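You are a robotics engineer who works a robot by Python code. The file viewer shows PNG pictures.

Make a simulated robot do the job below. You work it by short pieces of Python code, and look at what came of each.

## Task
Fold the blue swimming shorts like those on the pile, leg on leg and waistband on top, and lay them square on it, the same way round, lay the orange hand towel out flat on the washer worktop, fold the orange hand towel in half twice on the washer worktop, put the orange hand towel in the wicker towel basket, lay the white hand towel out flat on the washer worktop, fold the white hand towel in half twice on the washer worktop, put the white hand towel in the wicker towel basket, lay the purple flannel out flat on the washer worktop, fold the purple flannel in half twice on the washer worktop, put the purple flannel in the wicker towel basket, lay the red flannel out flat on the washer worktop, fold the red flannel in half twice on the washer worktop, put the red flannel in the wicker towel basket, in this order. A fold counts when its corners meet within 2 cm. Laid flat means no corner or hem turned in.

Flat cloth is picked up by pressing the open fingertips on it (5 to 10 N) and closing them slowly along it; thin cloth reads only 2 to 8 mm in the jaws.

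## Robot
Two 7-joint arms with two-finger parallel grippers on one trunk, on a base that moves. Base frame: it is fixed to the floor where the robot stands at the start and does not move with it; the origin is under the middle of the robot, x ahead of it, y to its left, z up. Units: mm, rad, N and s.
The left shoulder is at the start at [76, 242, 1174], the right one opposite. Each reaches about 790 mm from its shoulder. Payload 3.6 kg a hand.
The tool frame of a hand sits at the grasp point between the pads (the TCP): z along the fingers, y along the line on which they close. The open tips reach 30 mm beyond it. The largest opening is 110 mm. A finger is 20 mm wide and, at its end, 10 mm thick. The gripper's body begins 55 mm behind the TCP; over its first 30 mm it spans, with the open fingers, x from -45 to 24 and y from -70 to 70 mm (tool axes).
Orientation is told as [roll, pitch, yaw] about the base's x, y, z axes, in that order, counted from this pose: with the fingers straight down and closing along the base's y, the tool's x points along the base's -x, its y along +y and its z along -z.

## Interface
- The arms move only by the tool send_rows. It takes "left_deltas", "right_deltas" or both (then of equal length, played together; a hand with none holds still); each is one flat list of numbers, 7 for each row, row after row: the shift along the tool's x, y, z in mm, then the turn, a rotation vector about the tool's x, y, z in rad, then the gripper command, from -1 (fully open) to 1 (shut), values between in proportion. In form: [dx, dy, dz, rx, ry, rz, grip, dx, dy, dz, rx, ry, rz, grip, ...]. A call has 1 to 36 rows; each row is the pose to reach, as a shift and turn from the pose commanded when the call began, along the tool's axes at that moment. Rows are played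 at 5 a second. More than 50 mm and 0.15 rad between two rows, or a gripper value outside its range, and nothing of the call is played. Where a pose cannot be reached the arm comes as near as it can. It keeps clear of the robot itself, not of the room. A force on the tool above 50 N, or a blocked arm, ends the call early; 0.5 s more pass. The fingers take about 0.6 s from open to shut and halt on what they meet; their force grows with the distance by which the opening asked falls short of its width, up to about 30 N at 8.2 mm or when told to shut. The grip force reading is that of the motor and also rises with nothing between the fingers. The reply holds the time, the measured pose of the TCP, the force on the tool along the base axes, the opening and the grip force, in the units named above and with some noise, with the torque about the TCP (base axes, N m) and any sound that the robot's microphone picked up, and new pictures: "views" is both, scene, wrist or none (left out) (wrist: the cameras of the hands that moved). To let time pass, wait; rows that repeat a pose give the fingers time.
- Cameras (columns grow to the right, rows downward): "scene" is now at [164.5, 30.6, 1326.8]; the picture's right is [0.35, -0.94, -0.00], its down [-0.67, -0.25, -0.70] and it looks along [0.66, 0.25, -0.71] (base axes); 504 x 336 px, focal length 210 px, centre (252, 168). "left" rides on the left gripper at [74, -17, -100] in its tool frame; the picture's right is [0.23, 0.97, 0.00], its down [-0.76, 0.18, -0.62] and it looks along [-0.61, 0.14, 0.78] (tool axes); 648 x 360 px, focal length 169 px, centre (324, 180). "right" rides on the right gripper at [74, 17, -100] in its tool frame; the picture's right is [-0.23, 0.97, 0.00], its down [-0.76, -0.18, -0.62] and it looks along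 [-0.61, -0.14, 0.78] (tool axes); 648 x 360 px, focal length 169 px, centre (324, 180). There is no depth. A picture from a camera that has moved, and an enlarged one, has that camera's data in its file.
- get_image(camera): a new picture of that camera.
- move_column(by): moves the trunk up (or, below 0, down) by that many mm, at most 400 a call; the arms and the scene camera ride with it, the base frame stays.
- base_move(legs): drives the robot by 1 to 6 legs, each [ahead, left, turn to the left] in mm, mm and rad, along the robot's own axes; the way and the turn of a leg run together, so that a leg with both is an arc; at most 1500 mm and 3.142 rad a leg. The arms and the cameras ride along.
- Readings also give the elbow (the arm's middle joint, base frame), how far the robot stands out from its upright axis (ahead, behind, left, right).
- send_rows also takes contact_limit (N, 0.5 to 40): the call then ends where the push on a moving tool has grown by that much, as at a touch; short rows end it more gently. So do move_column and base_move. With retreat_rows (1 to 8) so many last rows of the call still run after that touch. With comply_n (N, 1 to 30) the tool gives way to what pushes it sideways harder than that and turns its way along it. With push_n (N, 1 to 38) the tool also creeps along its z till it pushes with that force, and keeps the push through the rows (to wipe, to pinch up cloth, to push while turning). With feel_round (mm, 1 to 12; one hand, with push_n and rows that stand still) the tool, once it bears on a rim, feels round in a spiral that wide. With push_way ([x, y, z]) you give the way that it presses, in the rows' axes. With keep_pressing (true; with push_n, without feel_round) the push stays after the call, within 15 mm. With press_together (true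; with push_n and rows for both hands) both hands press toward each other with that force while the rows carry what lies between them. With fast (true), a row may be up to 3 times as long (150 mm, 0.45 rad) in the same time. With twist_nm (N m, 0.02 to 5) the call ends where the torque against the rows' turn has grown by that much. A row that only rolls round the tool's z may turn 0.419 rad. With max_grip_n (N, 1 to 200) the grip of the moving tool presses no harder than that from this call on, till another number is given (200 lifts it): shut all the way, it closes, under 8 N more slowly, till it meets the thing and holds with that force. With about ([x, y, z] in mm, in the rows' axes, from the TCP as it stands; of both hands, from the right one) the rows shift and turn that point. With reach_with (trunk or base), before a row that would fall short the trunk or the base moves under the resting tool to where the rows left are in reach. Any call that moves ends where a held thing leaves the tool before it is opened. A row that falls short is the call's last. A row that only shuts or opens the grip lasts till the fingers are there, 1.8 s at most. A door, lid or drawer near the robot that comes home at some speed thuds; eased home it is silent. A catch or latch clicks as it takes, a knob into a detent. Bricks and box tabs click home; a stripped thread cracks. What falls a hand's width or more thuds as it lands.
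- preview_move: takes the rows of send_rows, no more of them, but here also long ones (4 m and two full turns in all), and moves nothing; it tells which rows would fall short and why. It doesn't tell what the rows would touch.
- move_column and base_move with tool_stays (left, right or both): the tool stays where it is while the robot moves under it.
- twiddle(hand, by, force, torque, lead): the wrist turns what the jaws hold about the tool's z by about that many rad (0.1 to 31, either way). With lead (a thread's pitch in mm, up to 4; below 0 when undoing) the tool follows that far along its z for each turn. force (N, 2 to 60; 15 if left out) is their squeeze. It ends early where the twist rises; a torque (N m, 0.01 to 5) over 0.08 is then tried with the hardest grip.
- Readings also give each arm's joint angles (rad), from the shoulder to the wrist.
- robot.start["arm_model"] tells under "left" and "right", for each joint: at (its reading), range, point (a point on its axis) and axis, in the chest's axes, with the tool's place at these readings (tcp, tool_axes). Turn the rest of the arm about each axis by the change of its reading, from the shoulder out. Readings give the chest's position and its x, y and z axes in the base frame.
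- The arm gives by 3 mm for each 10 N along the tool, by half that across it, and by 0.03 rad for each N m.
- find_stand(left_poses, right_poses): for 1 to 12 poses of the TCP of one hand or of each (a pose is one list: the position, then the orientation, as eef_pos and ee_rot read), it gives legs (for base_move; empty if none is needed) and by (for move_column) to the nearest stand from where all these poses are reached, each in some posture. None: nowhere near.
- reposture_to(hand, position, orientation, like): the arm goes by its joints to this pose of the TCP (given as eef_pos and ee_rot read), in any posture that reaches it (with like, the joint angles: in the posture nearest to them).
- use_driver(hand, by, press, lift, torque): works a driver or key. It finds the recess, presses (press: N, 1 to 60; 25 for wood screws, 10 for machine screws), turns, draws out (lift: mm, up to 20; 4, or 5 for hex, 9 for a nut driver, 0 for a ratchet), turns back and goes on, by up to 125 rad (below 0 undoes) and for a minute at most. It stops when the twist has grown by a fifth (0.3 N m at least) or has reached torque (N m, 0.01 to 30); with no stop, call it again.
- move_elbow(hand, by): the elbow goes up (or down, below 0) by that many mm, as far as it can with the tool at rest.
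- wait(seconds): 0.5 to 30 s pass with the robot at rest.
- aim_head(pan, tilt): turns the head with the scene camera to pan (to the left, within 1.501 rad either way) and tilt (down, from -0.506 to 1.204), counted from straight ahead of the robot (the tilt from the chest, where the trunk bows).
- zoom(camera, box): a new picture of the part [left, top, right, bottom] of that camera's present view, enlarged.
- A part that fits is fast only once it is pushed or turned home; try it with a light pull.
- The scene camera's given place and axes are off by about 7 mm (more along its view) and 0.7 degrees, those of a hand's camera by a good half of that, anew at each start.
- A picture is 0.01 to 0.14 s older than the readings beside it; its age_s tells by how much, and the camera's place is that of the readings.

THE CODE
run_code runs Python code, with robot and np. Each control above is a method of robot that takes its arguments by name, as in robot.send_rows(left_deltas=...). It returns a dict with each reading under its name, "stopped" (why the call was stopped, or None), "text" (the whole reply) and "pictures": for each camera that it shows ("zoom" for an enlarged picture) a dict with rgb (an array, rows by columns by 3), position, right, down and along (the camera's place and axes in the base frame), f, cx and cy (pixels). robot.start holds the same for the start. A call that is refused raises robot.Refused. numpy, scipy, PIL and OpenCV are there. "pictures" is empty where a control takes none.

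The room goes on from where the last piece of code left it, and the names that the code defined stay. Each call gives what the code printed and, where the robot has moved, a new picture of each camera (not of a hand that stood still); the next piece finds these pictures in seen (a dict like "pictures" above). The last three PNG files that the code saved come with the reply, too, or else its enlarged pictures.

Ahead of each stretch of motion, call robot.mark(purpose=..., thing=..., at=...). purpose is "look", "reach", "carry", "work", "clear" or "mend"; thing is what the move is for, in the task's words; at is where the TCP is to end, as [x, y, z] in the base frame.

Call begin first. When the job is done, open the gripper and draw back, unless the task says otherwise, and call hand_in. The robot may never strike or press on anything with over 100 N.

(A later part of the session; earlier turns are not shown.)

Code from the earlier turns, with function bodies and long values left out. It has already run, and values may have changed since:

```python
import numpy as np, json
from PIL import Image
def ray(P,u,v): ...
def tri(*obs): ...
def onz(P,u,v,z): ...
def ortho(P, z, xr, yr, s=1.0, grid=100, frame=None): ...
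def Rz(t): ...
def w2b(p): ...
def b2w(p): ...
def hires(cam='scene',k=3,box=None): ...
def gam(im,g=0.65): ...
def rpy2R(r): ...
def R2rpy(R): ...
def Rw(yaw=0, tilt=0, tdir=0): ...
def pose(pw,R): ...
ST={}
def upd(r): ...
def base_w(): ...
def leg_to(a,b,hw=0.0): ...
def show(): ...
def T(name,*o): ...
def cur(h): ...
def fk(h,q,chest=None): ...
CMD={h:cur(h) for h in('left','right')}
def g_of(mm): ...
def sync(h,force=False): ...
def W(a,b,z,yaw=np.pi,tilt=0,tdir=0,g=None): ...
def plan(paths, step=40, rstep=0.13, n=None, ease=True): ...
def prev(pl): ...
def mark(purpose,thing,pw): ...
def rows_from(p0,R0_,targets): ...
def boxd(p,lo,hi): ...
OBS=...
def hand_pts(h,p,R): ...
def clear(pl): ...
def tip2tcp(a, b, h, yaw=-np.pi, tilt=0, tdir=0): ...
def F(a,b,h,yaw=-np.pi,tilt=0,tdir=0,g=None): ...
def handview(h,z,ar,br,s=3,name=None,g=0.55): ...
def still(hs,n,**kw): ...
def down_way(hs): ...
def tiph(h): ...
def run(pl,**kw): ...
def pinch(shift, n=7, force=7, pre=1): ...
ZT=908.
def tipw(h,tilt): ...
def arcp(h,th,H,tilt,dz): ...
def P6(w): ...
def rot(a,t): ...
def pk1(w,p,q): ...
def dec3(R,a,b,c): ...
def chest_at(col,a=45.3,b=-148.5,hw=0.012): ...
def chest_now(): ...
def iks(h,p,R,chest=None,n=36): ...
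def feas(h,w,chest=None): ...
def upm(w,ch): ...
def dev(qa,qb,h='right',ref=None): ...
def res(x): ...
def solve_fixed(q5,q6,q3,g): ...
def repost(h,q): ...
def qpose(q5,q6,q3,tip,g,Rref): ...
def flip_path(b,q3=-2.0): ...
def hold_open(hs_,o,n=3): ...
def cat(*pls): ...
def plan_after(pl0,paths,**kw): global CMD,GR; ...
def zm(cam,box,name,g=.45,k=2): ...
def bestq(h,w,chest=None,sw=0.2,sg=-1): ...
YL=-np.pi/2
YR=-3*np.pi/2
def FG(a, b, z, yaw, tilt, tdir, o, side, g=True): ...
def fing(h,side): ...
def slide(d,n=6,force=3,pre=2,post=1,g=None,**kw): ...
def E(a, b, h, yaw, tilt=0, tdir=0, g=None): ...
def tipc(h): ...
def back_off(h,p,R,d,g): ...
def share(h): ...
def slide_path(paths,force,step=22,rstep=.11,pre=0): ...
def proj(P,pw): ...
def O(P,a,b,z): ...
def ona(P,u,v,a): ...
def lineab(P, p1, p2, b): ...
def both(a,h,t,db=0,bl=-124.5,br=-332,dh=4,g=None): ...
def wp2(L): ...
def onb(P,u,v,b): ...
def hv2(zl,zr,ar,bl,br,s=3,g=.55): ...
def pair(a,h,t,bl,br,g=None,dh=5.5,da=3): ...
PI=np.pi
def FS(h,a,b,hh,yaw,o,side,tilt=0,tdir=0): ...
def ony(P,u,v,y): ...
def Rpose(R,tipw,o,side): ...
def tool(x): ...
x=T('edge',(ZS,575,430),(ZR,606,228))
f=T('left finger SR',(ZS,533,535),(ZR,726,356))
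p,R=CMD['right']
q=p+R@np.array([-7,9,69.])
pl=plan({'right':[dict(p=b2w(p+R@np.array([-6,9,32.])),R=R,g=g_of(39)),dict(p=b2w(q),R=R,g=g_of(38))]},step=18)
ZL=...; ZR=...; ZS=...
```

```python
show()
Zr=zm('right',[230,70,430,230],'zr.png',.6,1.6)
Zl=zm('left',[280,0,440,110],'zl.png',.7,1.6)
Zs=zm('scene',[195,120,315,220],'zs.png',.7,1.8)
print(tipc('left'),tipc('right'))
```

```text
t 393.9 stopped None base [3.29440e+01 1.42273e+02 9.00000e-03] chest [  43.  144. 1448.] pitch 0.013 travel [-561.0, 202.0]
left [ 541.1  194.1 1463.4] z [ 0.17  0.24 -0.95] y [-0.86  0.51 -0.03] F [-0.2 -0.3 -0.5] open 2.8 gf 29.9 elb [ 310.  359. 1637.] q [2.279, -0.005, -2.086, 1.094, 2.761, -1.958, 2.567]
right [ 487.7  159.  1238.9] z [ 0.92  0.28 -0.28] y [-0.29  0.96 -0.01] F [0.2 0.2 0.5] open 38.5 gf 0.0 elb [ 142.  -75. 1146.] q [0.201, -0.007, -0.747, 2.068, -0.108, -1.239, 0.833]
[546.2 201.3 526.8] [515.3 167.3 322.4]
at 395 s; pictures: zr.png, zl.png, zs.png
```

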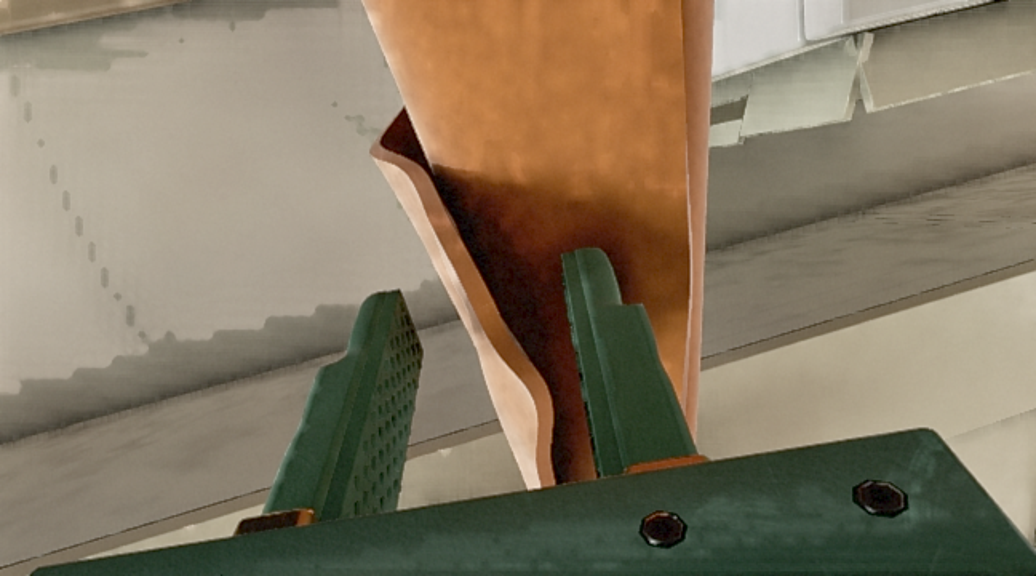

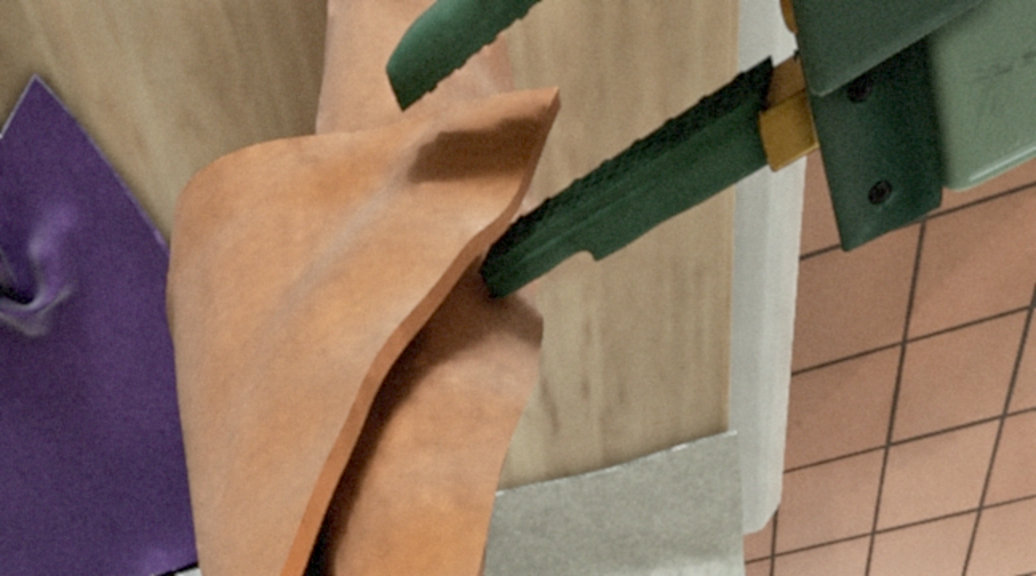

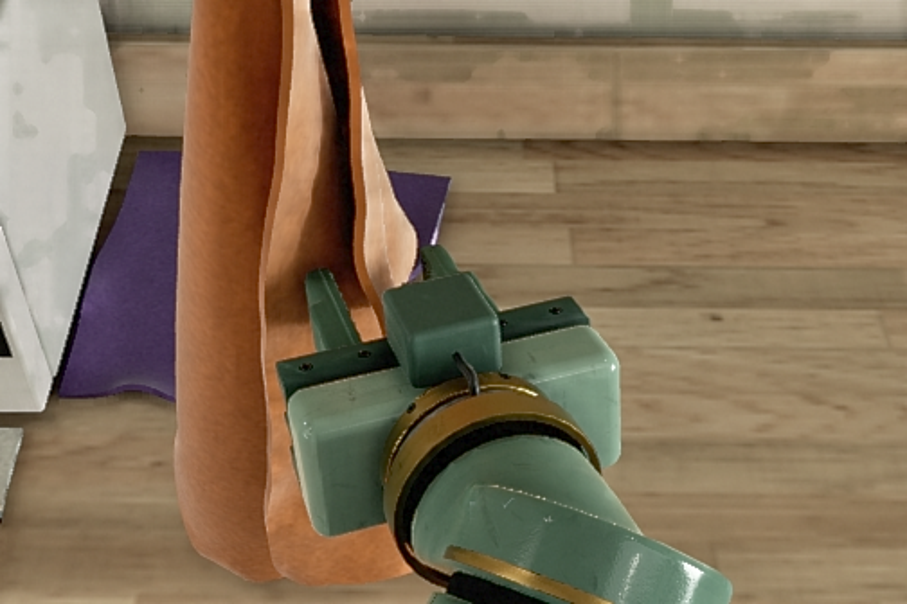

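```python
sync('left');sync('right')
mark('reach','orange hand towel',b2w(CMD['right'][0]))
p,R=CMD['right']
r=run({'right':[(p,R,g_of(x)) for x in (24,10,0,0)]})
show()
Zr=zm('right',[230,70,430,230],'zr.png',.6,1.6)
Zl=zm('left',[280,0,440,110],'zl.png',.7,1.6)
```

```text
t 396.9 stopped None base [3.29440e+01 1.42273e+02 9.00000e-03] chest [  43.  144. 1448.] pitch 0.013 travel [-561.0, 202.0]
left [ 541.   194.  1463.4] z [ 0.17  0.24 -0.95] y [-0.86  0.51 -0.03] F [-0.1  0.  -0.5] open 2.8 gf 29.8 elb [ 310.  359. 1637.] q [2.279, -0.005, -2.086, 1.094, 2.761, -1.958, 2.567]
right [ 487.6  159.2 1238.9] z [ 0.92  0.28 -0.28] y [-0.29  0.96 -0.01] F [0.2 0.4 0.6] open 3.0 gf 30.2 elb [ 142.  -75. 1145.] q [0.201, -0.007, -0.749, 2.066, -0.112, -1.234, 0.833]
at 398 s; pictures: scene, right, zr.png, zl.png
```

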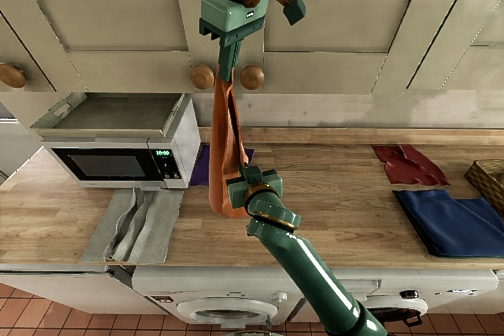

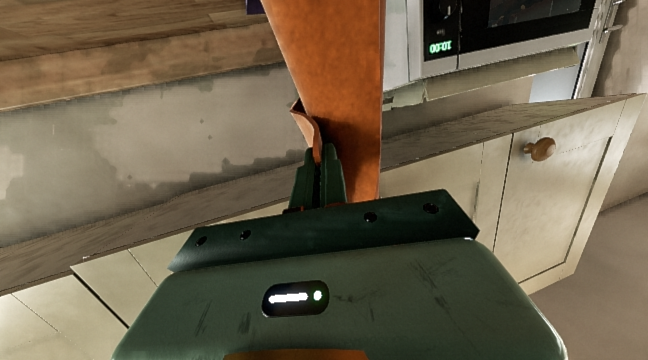

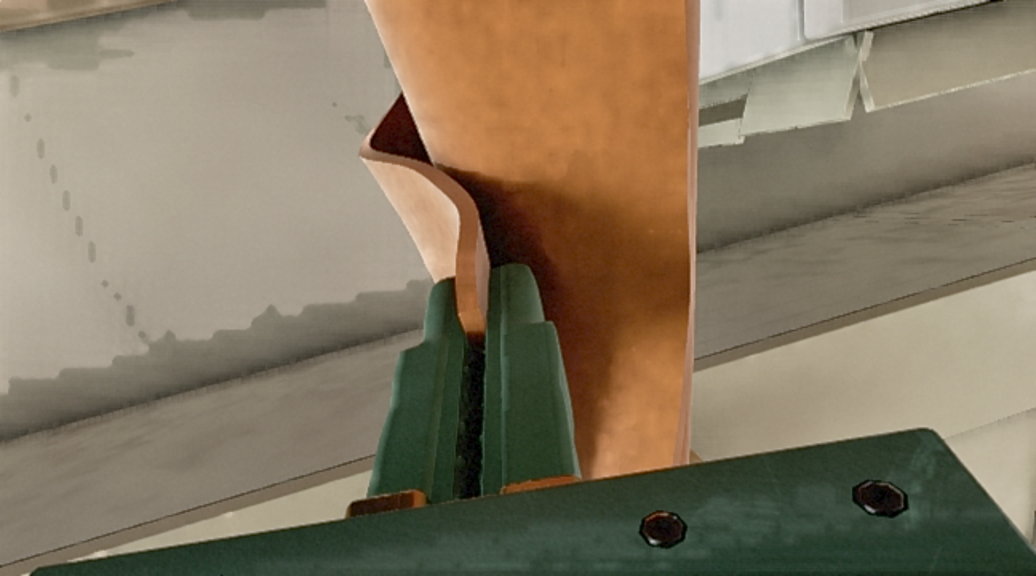

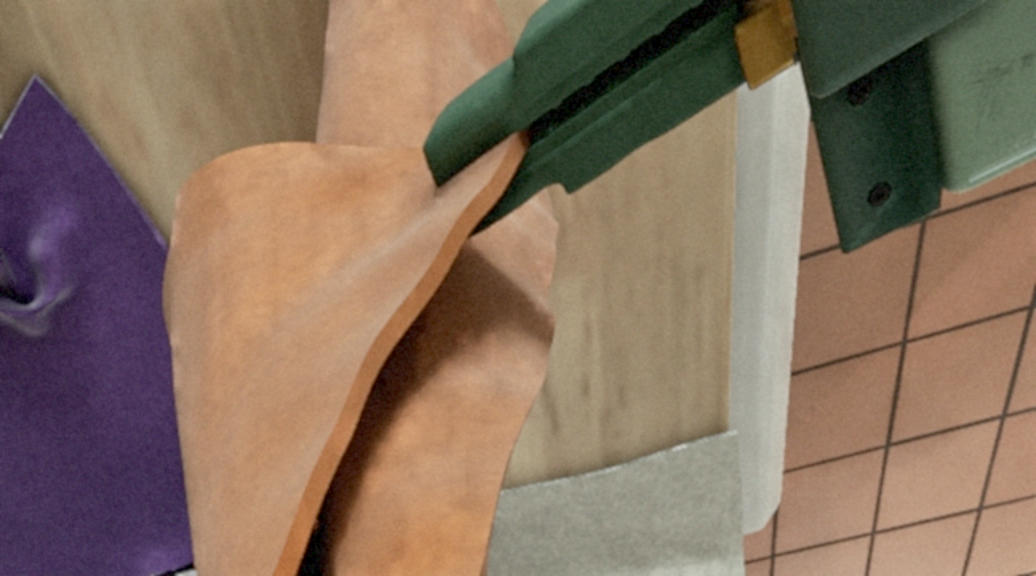

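```python
print(OBS)
ch=(np.array(ST['chest position']),np.array(ST['chest axes']).T)
for nm,(a,h,t) in {'hang':(450,480,.5),'touch':(470,420,.6),'far':(690,210,.9),'mid':(600,130,.9),'land':(450,22,.92)}.items():
    L,Rr=pair(a,h,t,110,-130)
    print(nm,'L',feas('left',L));print(nm,'R',feas('right',Rr))
```

```text
{'cupboard': ([675, -3000, 1328], [1100, 3000, 2200]), 'knobs': ([635, 80, 1345], [700, 290, 1430]), 'microwave': ([690, 425, 900], [1000, 950, 1240]), 'mwhandle': ([650, 520, 900], [700, 660, 960]), 'upstand': ([985, -3000, 900], [1100, 3000, 1010]), 'wall': ([1000, -3000, 900], [1100, 3000, 2200])}
hang L  | q6+1 sw ..........###########.... best -10 m0.40 q[1.9, 0.1, -1.4, 1.8, -2.5, 2.1, 2.5] | q6-1 sw .........###########..... best 0 m0.54 q[2.0, 0.1, -1.6, 1.8, 2.1, -1.9, 0.7]
hang R  | q6+1 sw ..........######......... best -10 m0.29 q[1.7, 1.1, -1.2, 2.2, -2.4, 2.1, 1.9] | q6-1 sw .........#######......... best -20 m0.29 q[1.4, 1.0, -0.8, 2.2, 2.3, -2.4, 0.4]
touch L  | q6+1 sw .........#.####.......... best 0 m0.25 q[1.8, 0.1, -1.6, 1.9, -2.6, 2.0, 2.6] | q6-1 sw .........############.... best 0 m0.53 q[1.8, 0.1, -1.6, 1.9, 1.9, -2.0, 0.8]
touch R  | q6+1 sw ..........#####.......... best -10 m0.20 q[1.4, 1.2, -1.1, 2.3, -2.6, 1.9, 2.0] | q6-1 sw ........#######.......... best -29 m0.20 q[1.0, 1.0, -0.5, 2.3, 1.9, -2.4, 0.3]
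far L  | q6+1 sw ....######.....#......... best -49 m0.19 q[0.8, -0.2, -0.8, 0.9, 2.6, 1.2, 2.2] | q6-1 sw ....###############...... best 0 m0.33 q[1.2, -0.1, -1.6, 0.9, 0.6, -1.2, 0.1]
far R  | q6+1 sw ###...................... best -120 m0.14 q[0.6, -0.3, 0.5, 1.4, 2.7, 1.2, 0.8] | q6-1 sw #################........ best -10 m1.10 q[1.0, 0.7, -1.3, 1.4, 0.7, -0.9, -0.3]
mid L  | q6+1 sw ....#########.....##..... best -29 m0.36 q[0.7, -0.0, -1.1, 1.2, 2.5, 1.3, 2.4] | q6-1 sw ....################..... best 0 m0.42 q[0.9, 0.0, -1.6, 1.2, 0.4, -1.4, 0.4]
mid R  | q6+1 none | q6-1 sw #################........ best -49 m0.89 q[0.3, 0.5, -0.5, 1.6, 0.4, -1.0, -0.7]
land L  | q6+1 sw ....##########...#....... best -29 m0.36 q[0.2, -0.0, -1.1, 1.3, 2.0, 1.3, 2.6] | q6-1 sw ....################..... best 0 m0.45 q[0.5, 0.0, -1.6, 1.3, -0.0, -1.5, 0.6]
land R  | q6+1 sw .....######..####........ best -40 m0.36 q[-0.1, 0.7, -0.6, 1.7, 2.5, 0.7, 2.6] | q6-1 sw #################........ best -60 m0.79 q[-0.2, 0.4, -0.3, 1.7, -0.1, -0.6, -0.7]
at 398 s; pictures: none, as the robot has not moved
```

```python
L=[(E(522,185,527,0.15,.3,.6),E(480,55,395,-2*PI+.7,1.0,.3)),
   (E(490,150,512,-.75,.35,.3),E(462,-50,465,-2*PI+1.15,.7,.15)),
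   (E(450,108,485,YL,.45,0),E(456,-126,490,YR,.45,0))]
pl=plan(wp2(L),step=35,rstep=.13)
d=[np.linalg.norm((A[0]+30*A[1][:,2])-(B[0]+30*B[1][:,2])).round() for A,B in zip(pl['left'],pl['right'])];print(d)
ok=prev(pl);ok2=clear(pl)
if ok and ok2:
    mark('work','orange hand towel',L[-1][1]['p'])
    r=run(pl);show();print(tipc('left'),tipc('right'))
```

```text
[np.float64(206.0), np.float64(200.0), np.float64(196.0), np.float64(192.0), np.float64(190.0), np.float64(189.0), np.float64(190.0), np.float64(191.0), np.float64(192.0), np.float64(193.0), np.float64(194.0), np.float64(197.0), np.float64(200.0), np.float64(205.0), np.float64(209.0), np.float64(214.0), np.float64(218.0), np.float64(222.0), np.float64(226.0), np.float64(230.0), np.float64(233.0), np.float64(234.0)]
22 rows: every row is in reach
clearances {'hands': 78}
t 403.9 stopped None base [3.28490e+01 1.42303e+02 9.00000e-03] chest [  43.  144. 1448.] pitch 0.013 travel [-561.0, 202.0]
left [ 436.8  107.4 1419.4] z [ 0.44 -0.   -0.9 ] y [0.9  0.   0.44] F [ 0.1 -0.3 -0.3] open 2.8 gf 30.1 elb [ 360.  393. 1544.] q [1.881, 0.113, -1.408, 1.761, 2.194, -2.161, 0.805]
right [ 442.4 -126.  1425.9] z [ 0.44 -0.   -0.9 ] y [-0.9   0.   -0.44] F [0.3 0.5 0. ] open 2.9 gf 29.7 elb [ 238. -356. 1470.] q [1.63, 1.058, -1.073, 2.169, 2.295, -2.257, 0.3]
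[450.  107.4 484.4] [ 455.5 -126.   490.9]
at 404 s; pictures: scene, right, left
```

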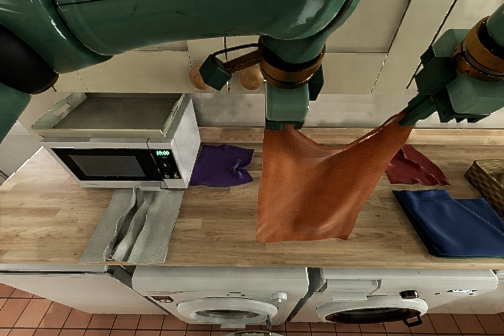

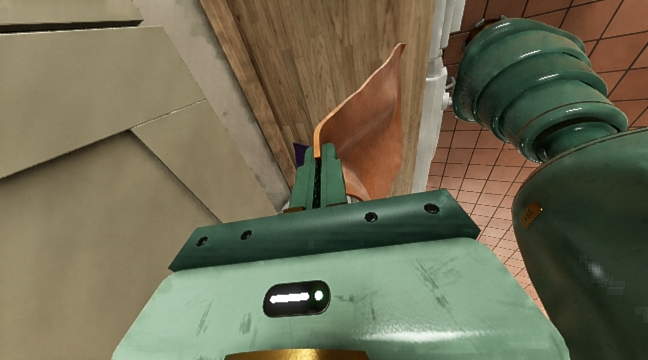

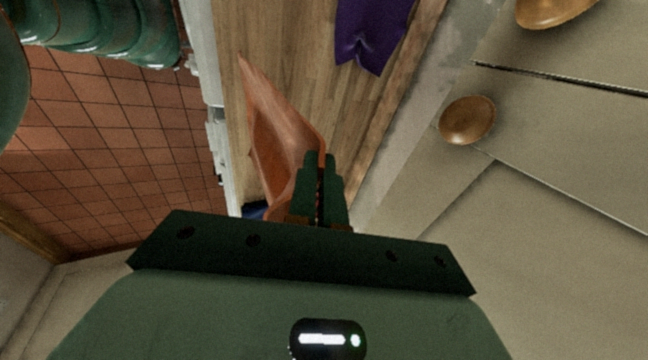

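```python
Zs=zm('scene',[235,90,435,255],'zs.png',.7,2.2)
Zr=zm('right',[290,20,450,220],'zr.png',.7,1.6)
Zl=zm('left',[200,30,360,230],'zl.png',.7,1.6)
print(Image.open('zs.png').size,Image.open('zr.png').size)
```

```text
(1108, 739) (1036, 576)
at 408 s; pictures: zs.png, zr.png, zl.png
```

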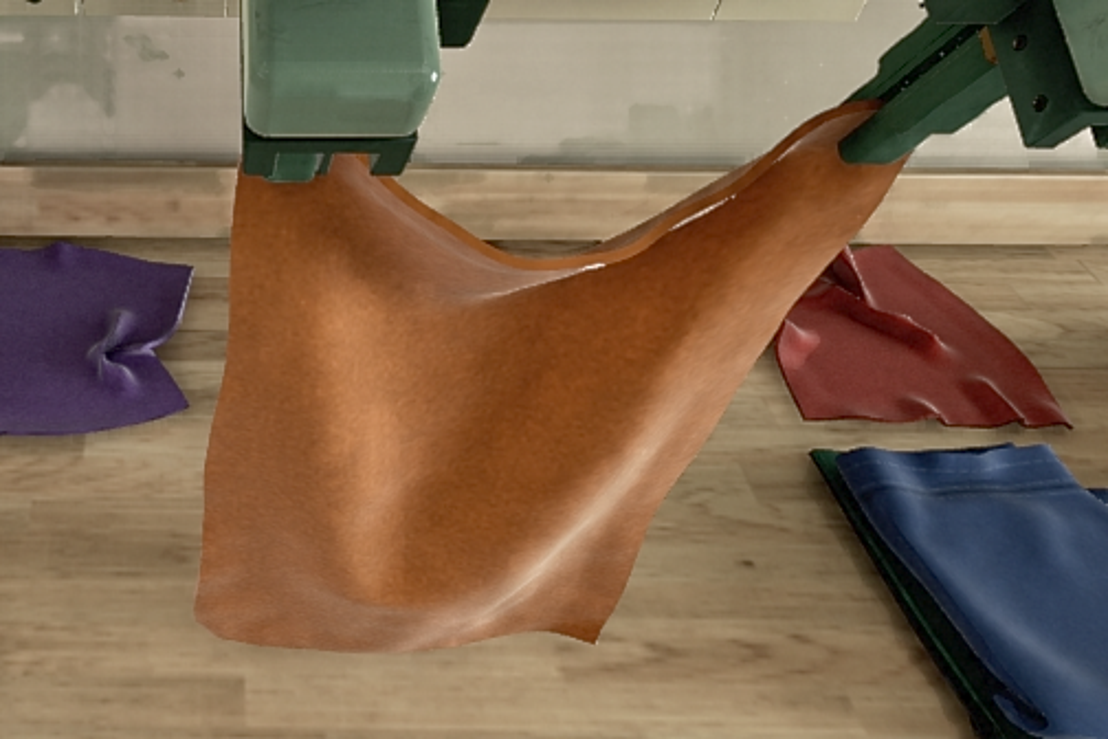

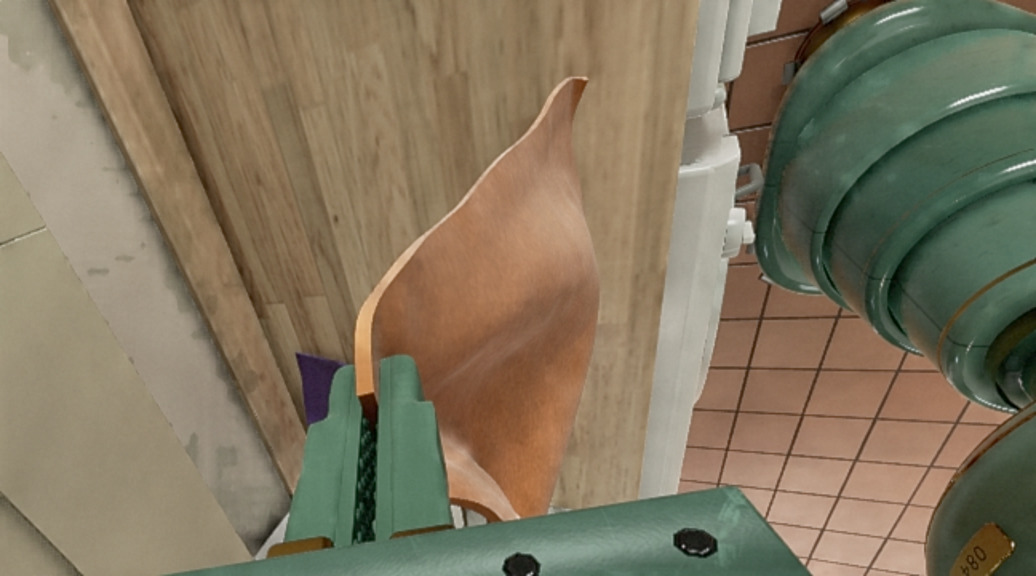

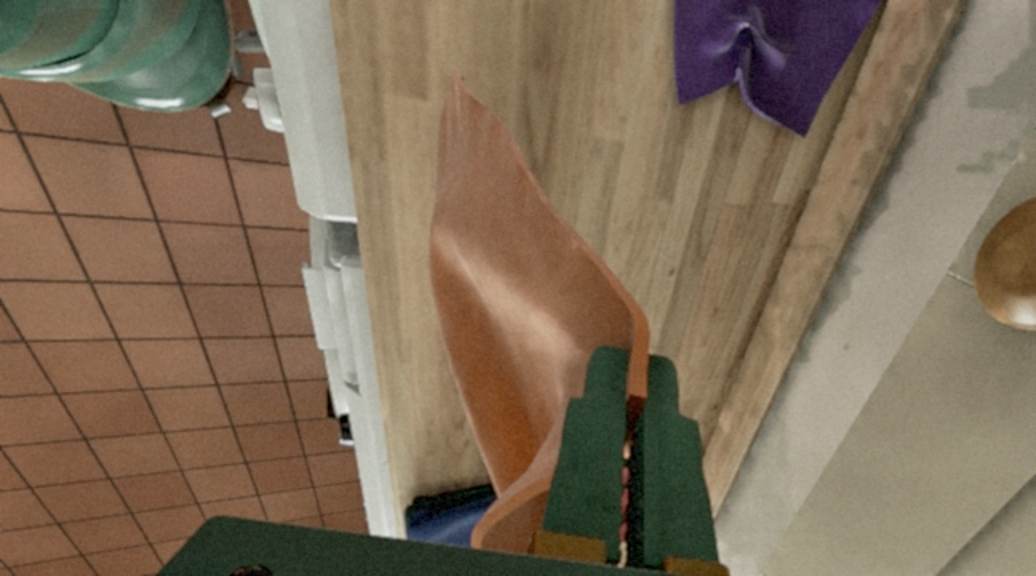

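```python
O2=T('O2',(Zs,598,642),(Zr,586,78))
I2=T('I2',(Zs,197,612),(Zl,458,73))
print(O2-[0,0,ZT],I2-[0,0,ZT])
for uv in [(230,640),(300,647),(380,651),(470,645),(545,632)]:
    print(uv,ona(Zs,*uv,400)-[0,0,ZT],ona(Zs,*uv,430)-[0,0,ZT])
```

```text
O2 [ 466. -157.  959.] [0.1 0.1]
I2 [ 460.  132. 1016.] [4. 4.]
[ 466.45050898 -157.43815506   51.1       ] [459.5708815  132.40488993 107.6       ]
(230, 640) [400.  118.1 182. ] [430.  115.1 123.1]
(300, 647) [400.   76.6 173.7] [430.   68.8 113.9]
(380, 651) [400.   28.9 169.1] [430.   15.6 108.7]
(470, 645) [400.  -22.5 177.2] [430.  -41.8 117.7]
(545, 632) [400.  -61.9 193.3] [430.  -85.8 135.7]
at 408 s; pictures: none, as the robot has not moved
```

```python
Zs2=zm('scene',[240,210,324,266],'zs.png',.7,2.)
Zl2=zm('left',[205,40,313,100],'zl.png',.7,1.6)
Zr2=zm('right',[345,30,453,90],'zr.png',.7,1.6)
```

```text
at 408 s; pictures: zs.png, zl.png, zr.png
```

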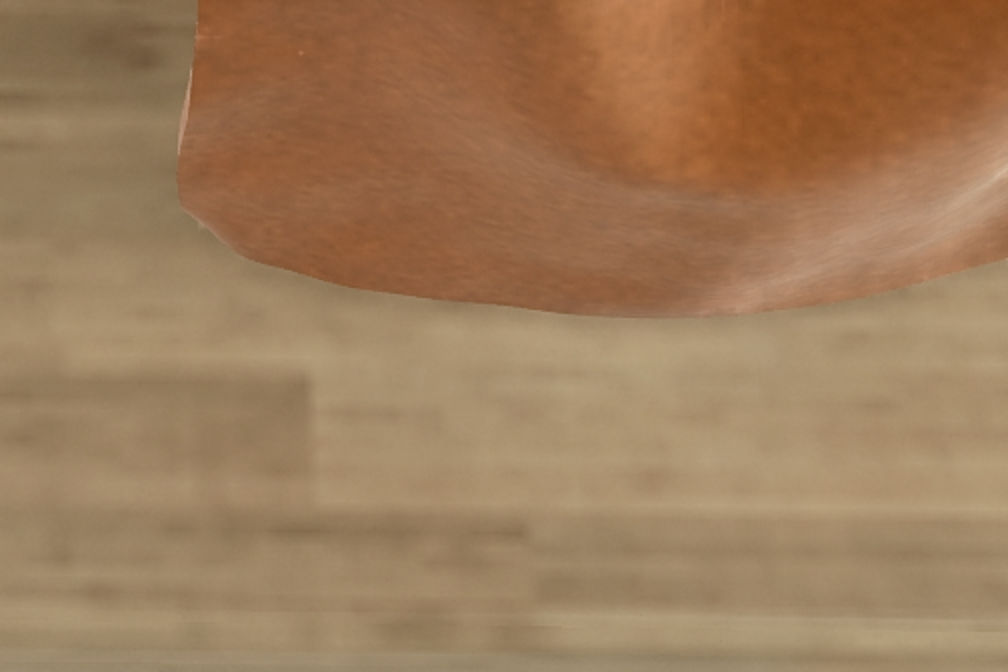

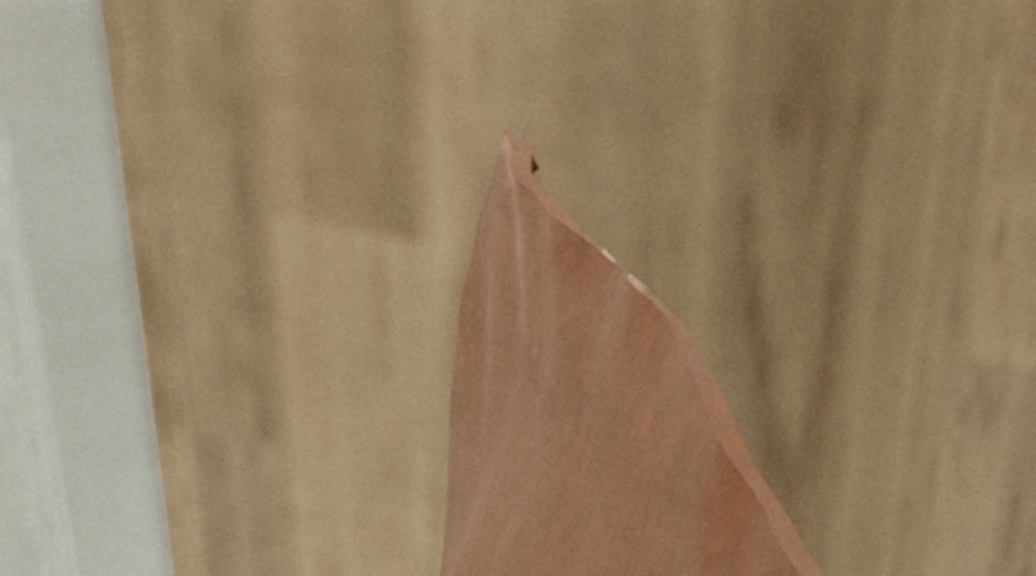

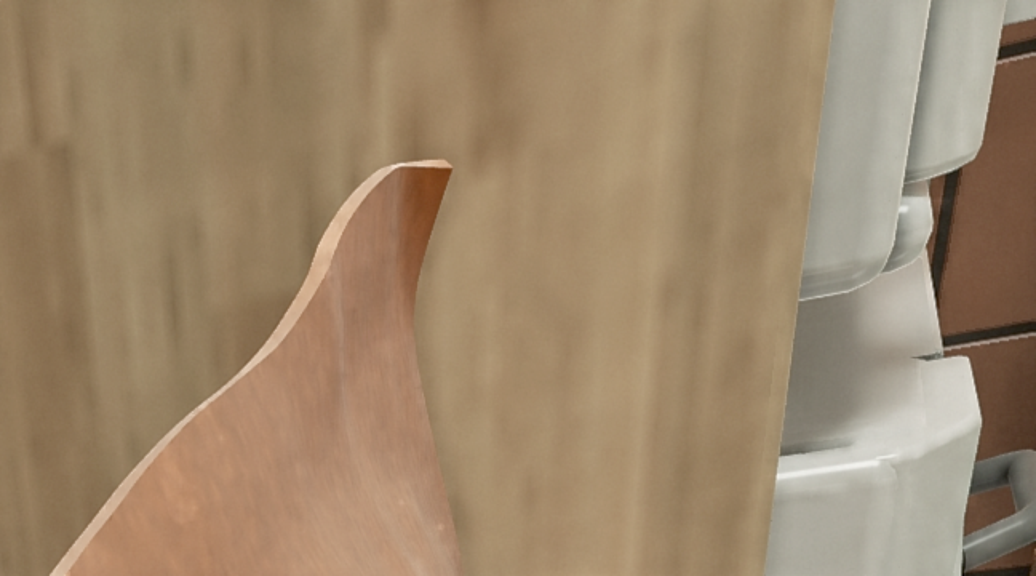

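```python
BL,BR=103,-153
L=[pair(400,452,.35,105,-145,dh=7),pair(420,432,.38,BL,BR+2,dh=7),pair(475,412,.45,BL,BR,dh=7),pair(560,362,.6,BL,BR,dh=7)]
pl=plan(wp2(L),step=22,rstep=.1)
ok=prev(pl);ok2=clear(pl)
if ok and ok2:
    mark('work','orange hand towel',L[-1][1]['p'])
    r=run(pl);show();print(tipc('left'),tipc('right'))
    Zs=zm('scene',[235,110,435,275],'zs.png',.7,2.2)
```

```text
13 rows: every row is in reach
clearances {}
t 411.0 stopped None base [3.29440e+01 1.42273e+02 9.00000e-03] chest [  43.  144. 1448.] pitch 0.013 travel [-561.0, 202.0]
left [ 540.   102.3 1294.7] z [ 0.56 -0.   -0.83] y [ 0.83 -0.    0.56] F [ 0.3 -0.7 -0.2] open 2.8 gf 29.6 elb [ 374.  385. 1424.] q [1.497, 0.086, -1.457, 1.567, 1.525, -1.951, 0.489]
right [ 545.3 -154.1 1302.3] z [ 0.56 -0.   -0.83] y [-0.83  0.   -0.56] F [0.1 0.3 0.6] open 2.9 gf 30.0 elb [ 238. -349. 1387.] q [1.166, 1.021, -1.005, 1.977, 1.531, -1.742, -0.182]
[556.9 102.2 361.9] [ 562.2 -154.1  369.5]
at 411 s; pictures: scene, right, left, zs.png
```

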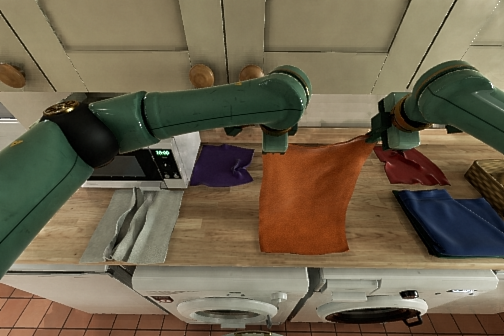

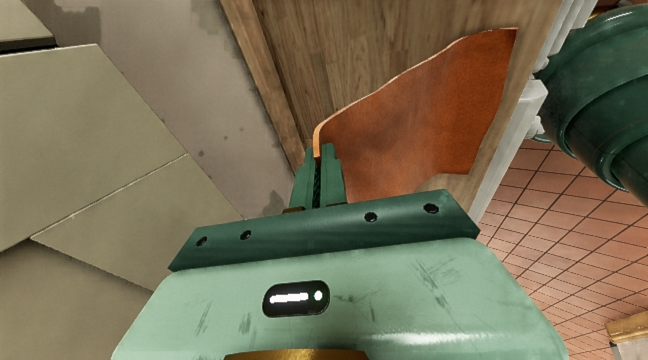

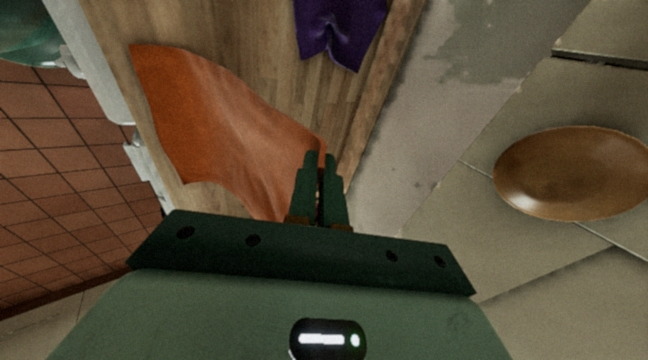

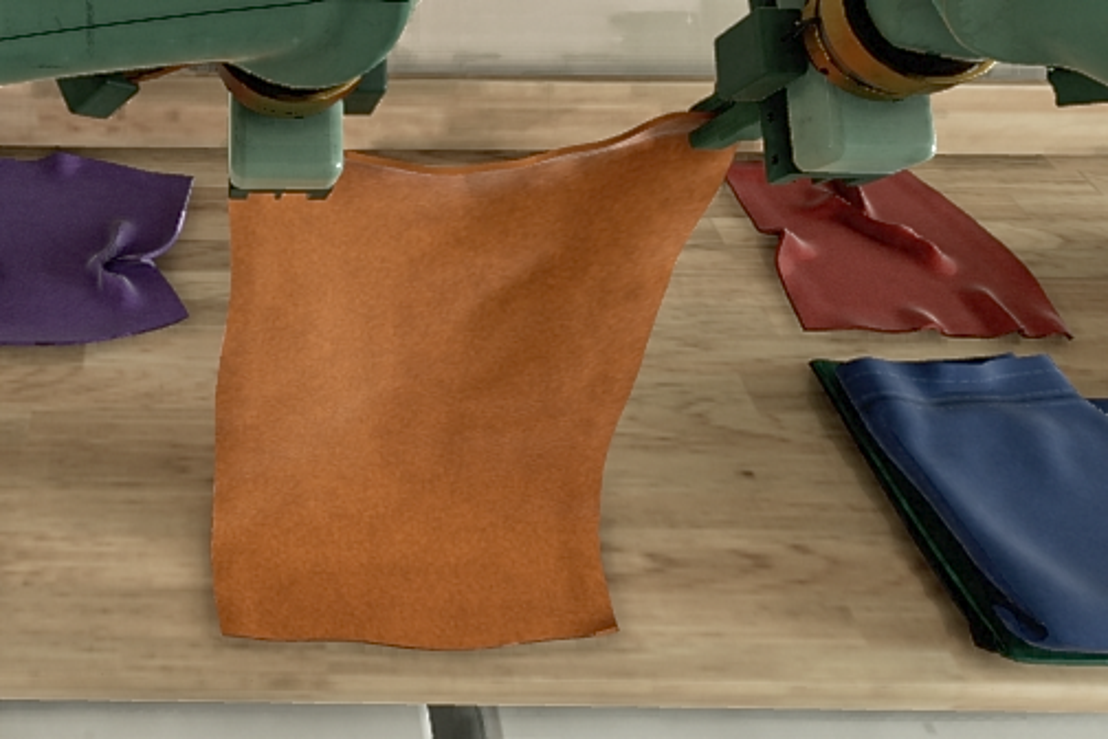

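```python
Zr=zm('right',[400,10,560,200],'zr.png',.7,1.6)
Zl=zm('left',[100,20,260,210],'zl.png',.6,1.6)
for uv in [(222,635),(330,641),(460,650),(550,641),(619,629)]: print(uv,b2w(onz(Zs,*uv,ZT+3)).round())
PR=seen['right'];PL=seen['left']
print(b2w(onz(PR,517,28,ZT+3)).round(),b2w(onz(PR,468,174,ZT+3)).round(),b2w(onz(PL,129,44,ZT+3)).round(),b2w(onz(PL,183,184,ZT+3)).round())
T('O2',(PR,517,28),(PL,183,184));T('I2',(PR,468,174),(PL,129,44))
```

```text
(222, 635) [424. 117. 911.]
(330, 641) [420.  38. 911.]
(460, 650) [414. -56. 911.]
(550, 641) [ 421. -124.  911.]
(619, 629) [ 430. -177.  911.]
[ 427. -179.  911.] [423. 114. 911.] [415. 108. 911.] [ 416. -190.  911.]
O2 [ 423. -180.  923.] [5.5 5.5]
I2 [420. 110. 917.] [4.2 4.2]
at 412 s; pictures: zr.png, zl.png
```

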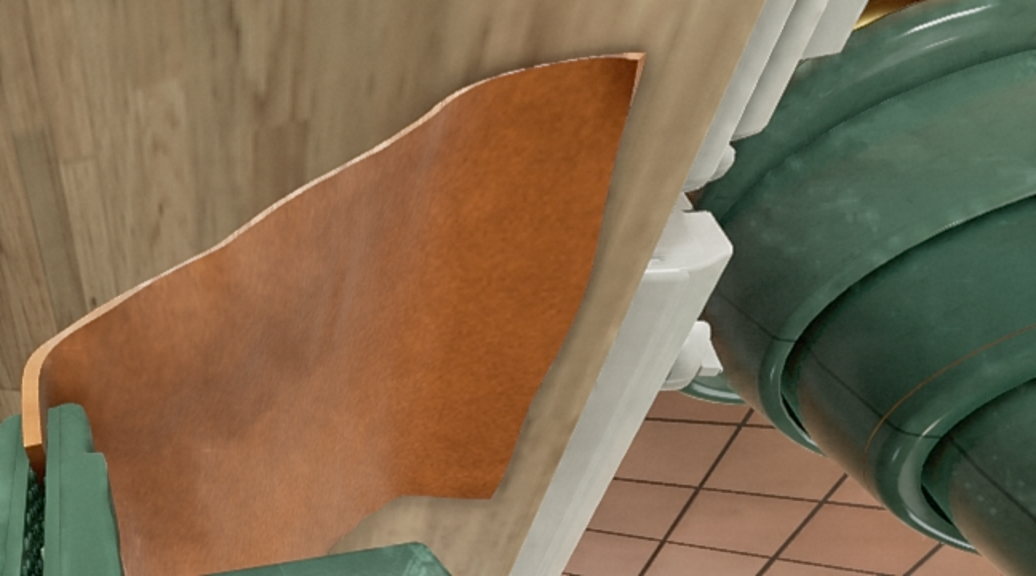

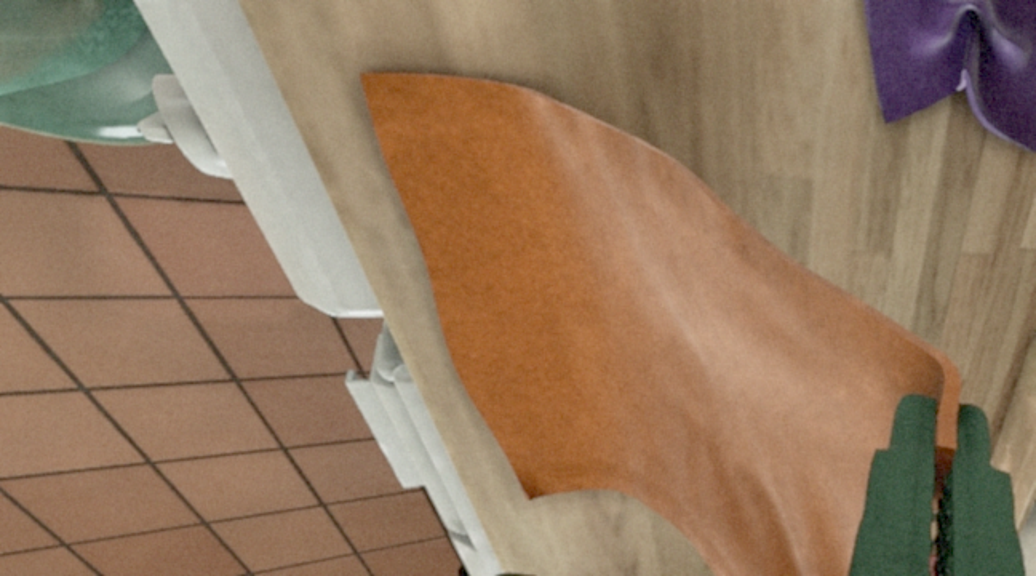

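```python
L=[pair(625,295,.75,BL,BR,dh=6),pair(668,225,.88,BL,BR,dh=6),pair(640,190,.9,BL,BR,dh=6),pair(550,150,.9,BL,BR,dh=6),pair(478,72,.92,BL,BR,dh=6)]
pl=plan(wp2(L),step=28,rstep=.1)
ok=prev(pl);ok2=clear(pl)
if ok and ok2:
    mark('work','orange hand towel',L[-1][1]['p'])
    r=run(pl);show();print(tipc('left'),tipc('right'))
    PL,PR=hv2(ZT+5,ZT+8,(380,700),(20,200),(-270,-90),s=2.6,g=.65)
    Zs=zm('scene',[235,150,415,275],'zs.png',.7,2.2)
```

```text
17 rows: every row is in reach
clearances {('left', 'knobs'): 25, ('left', 'cupboard'): 50, ('right', 'cupboard'): 42}
t 415.9 stopped None base [3.29440e+01 1.42273e+02 9.00000e-03] chest [  42.  144. 1447.] pitch 0.013 travel [-561.0, 202.0]
left [451.4 102.7 997.2] z [ 0.8  -0.   -0.61] y [0.61 0.   0.8 ] F [ 0.2 -0.2 -0.1] open 2.8 gf 30.4 elb [ 286.  368. 1230.] q [0.84, 0.03, -1.854, 1.388, 0.396, -1.653, 0.798]
right [ 456.5 -154.1 1005.2] z [ 0.79  0.   -0.61] y [-0.61 -0.   -0.79] F [0.4 0.2 0.3] open 2.9 gf 29.8 elb [ 118. -334. 1249.] q [0.199, 0.934, -0.972, 1.84, -0.082, -0.895, 0.119]
[475.2 102.6  71. ] [ 480.3 -154.1   79. ]
at 416 s; pictures: scene, right, left, lr.png, zs.png
```

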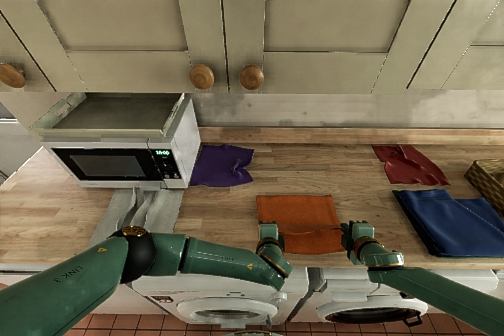

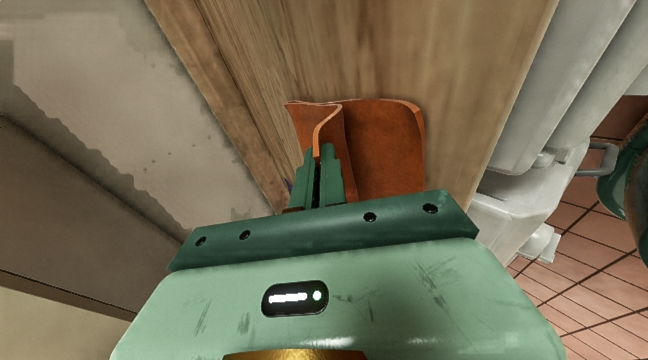

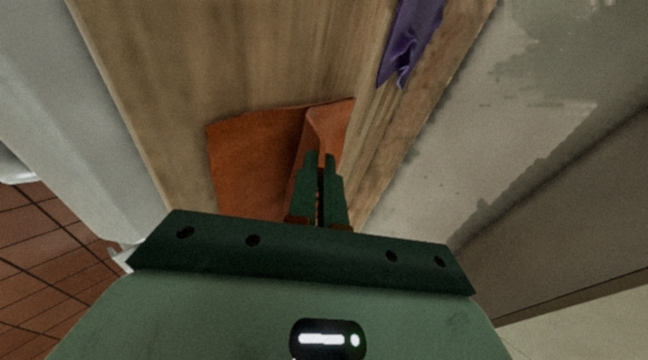

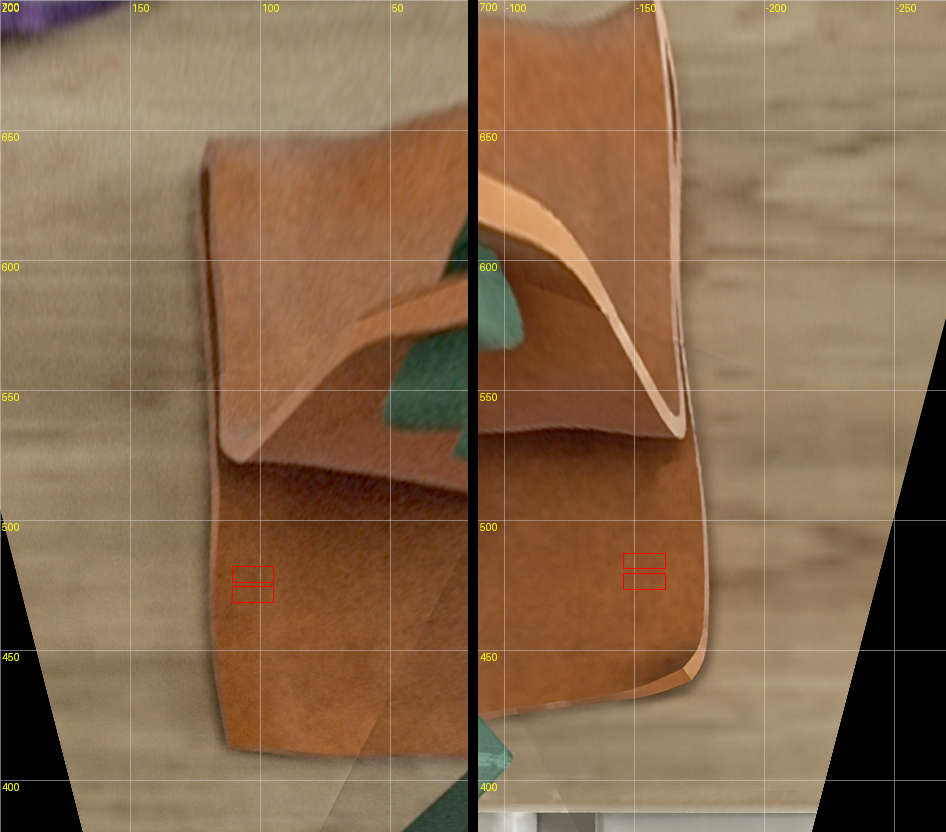

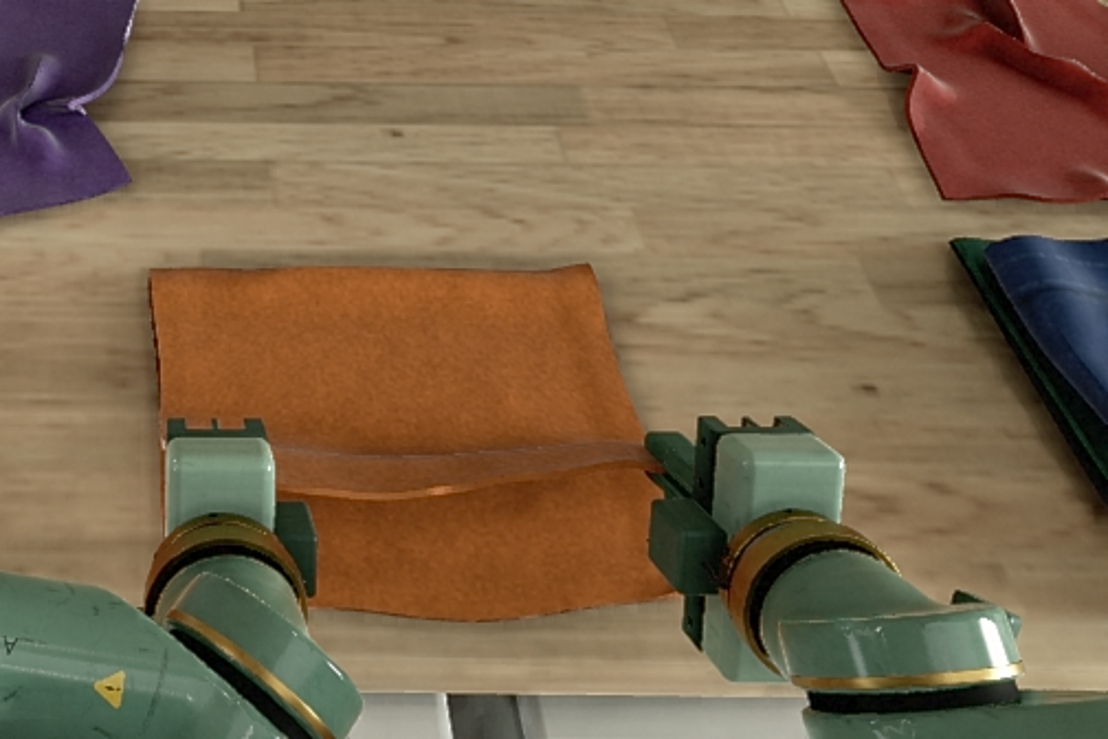

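```python
t=.92
L=[(E(452,101,58,YL,t,0),E(464,-156,65,YR,t,0)),(E(439,100,34,YL,t,0),E(452,-158,41,YR,t,0)),(E(436,100,16,YL,t,0),E(448,-158,23,YR,t,0))]
pl=plan(wp2(L),step=14)
ok=prev(pl);ok2=clear(pl)
if ok:
    mark('work','orange hand towel',L[-1][1]['p'])
    r=run(pl);show();print(tipc('left'),tipc('right'))
    Zr=zm('right',[260,70,440,200],'zr.png',.6,1.6)
    Zl=zm('left',[220,70,400,200],'zl.png',.5,1.6)
    Zs=zm('scene',[235,170,385,275],'zs.png',.7,2.2)
```

```text
7 rows: every row is in reach
clearances {}
t 417.8 stopped None base [3.29440e+01 1.42273e+02 9.00000e-03] chest [  43.  144. 1448.] pitch 0.013 travel [-561.0, 202.0]
left [413.3 100.1 941.5] z [ 0.8  -0.   -0.61] y [0.61 0.   0.8 ] F [ 0.2 -0.2  0.7] open 2.8 gf 30.6 elb [ 257.  348. 1207.] q [0.728, -0.037, -1.946, 1.227, 0.288, -1.593, 0.894]
right [ 424.  -159.   950.1] z [ 0.8  -0.   -0.61] y [-0.61  0.   -0.8 ] F [0.8 0.4 1.8] open 2.9 gf 29.7 elb [  98. -320. 1231.] q [0.098, 0.871, -0.984, 1.696, -0.351, -0.796, 0.274]
[437.2 100.   15.3] [ 447.9 -159.    23.9]
at 418 s; pictures: scene, right, left, zr.png, zl.png, zs.png
```

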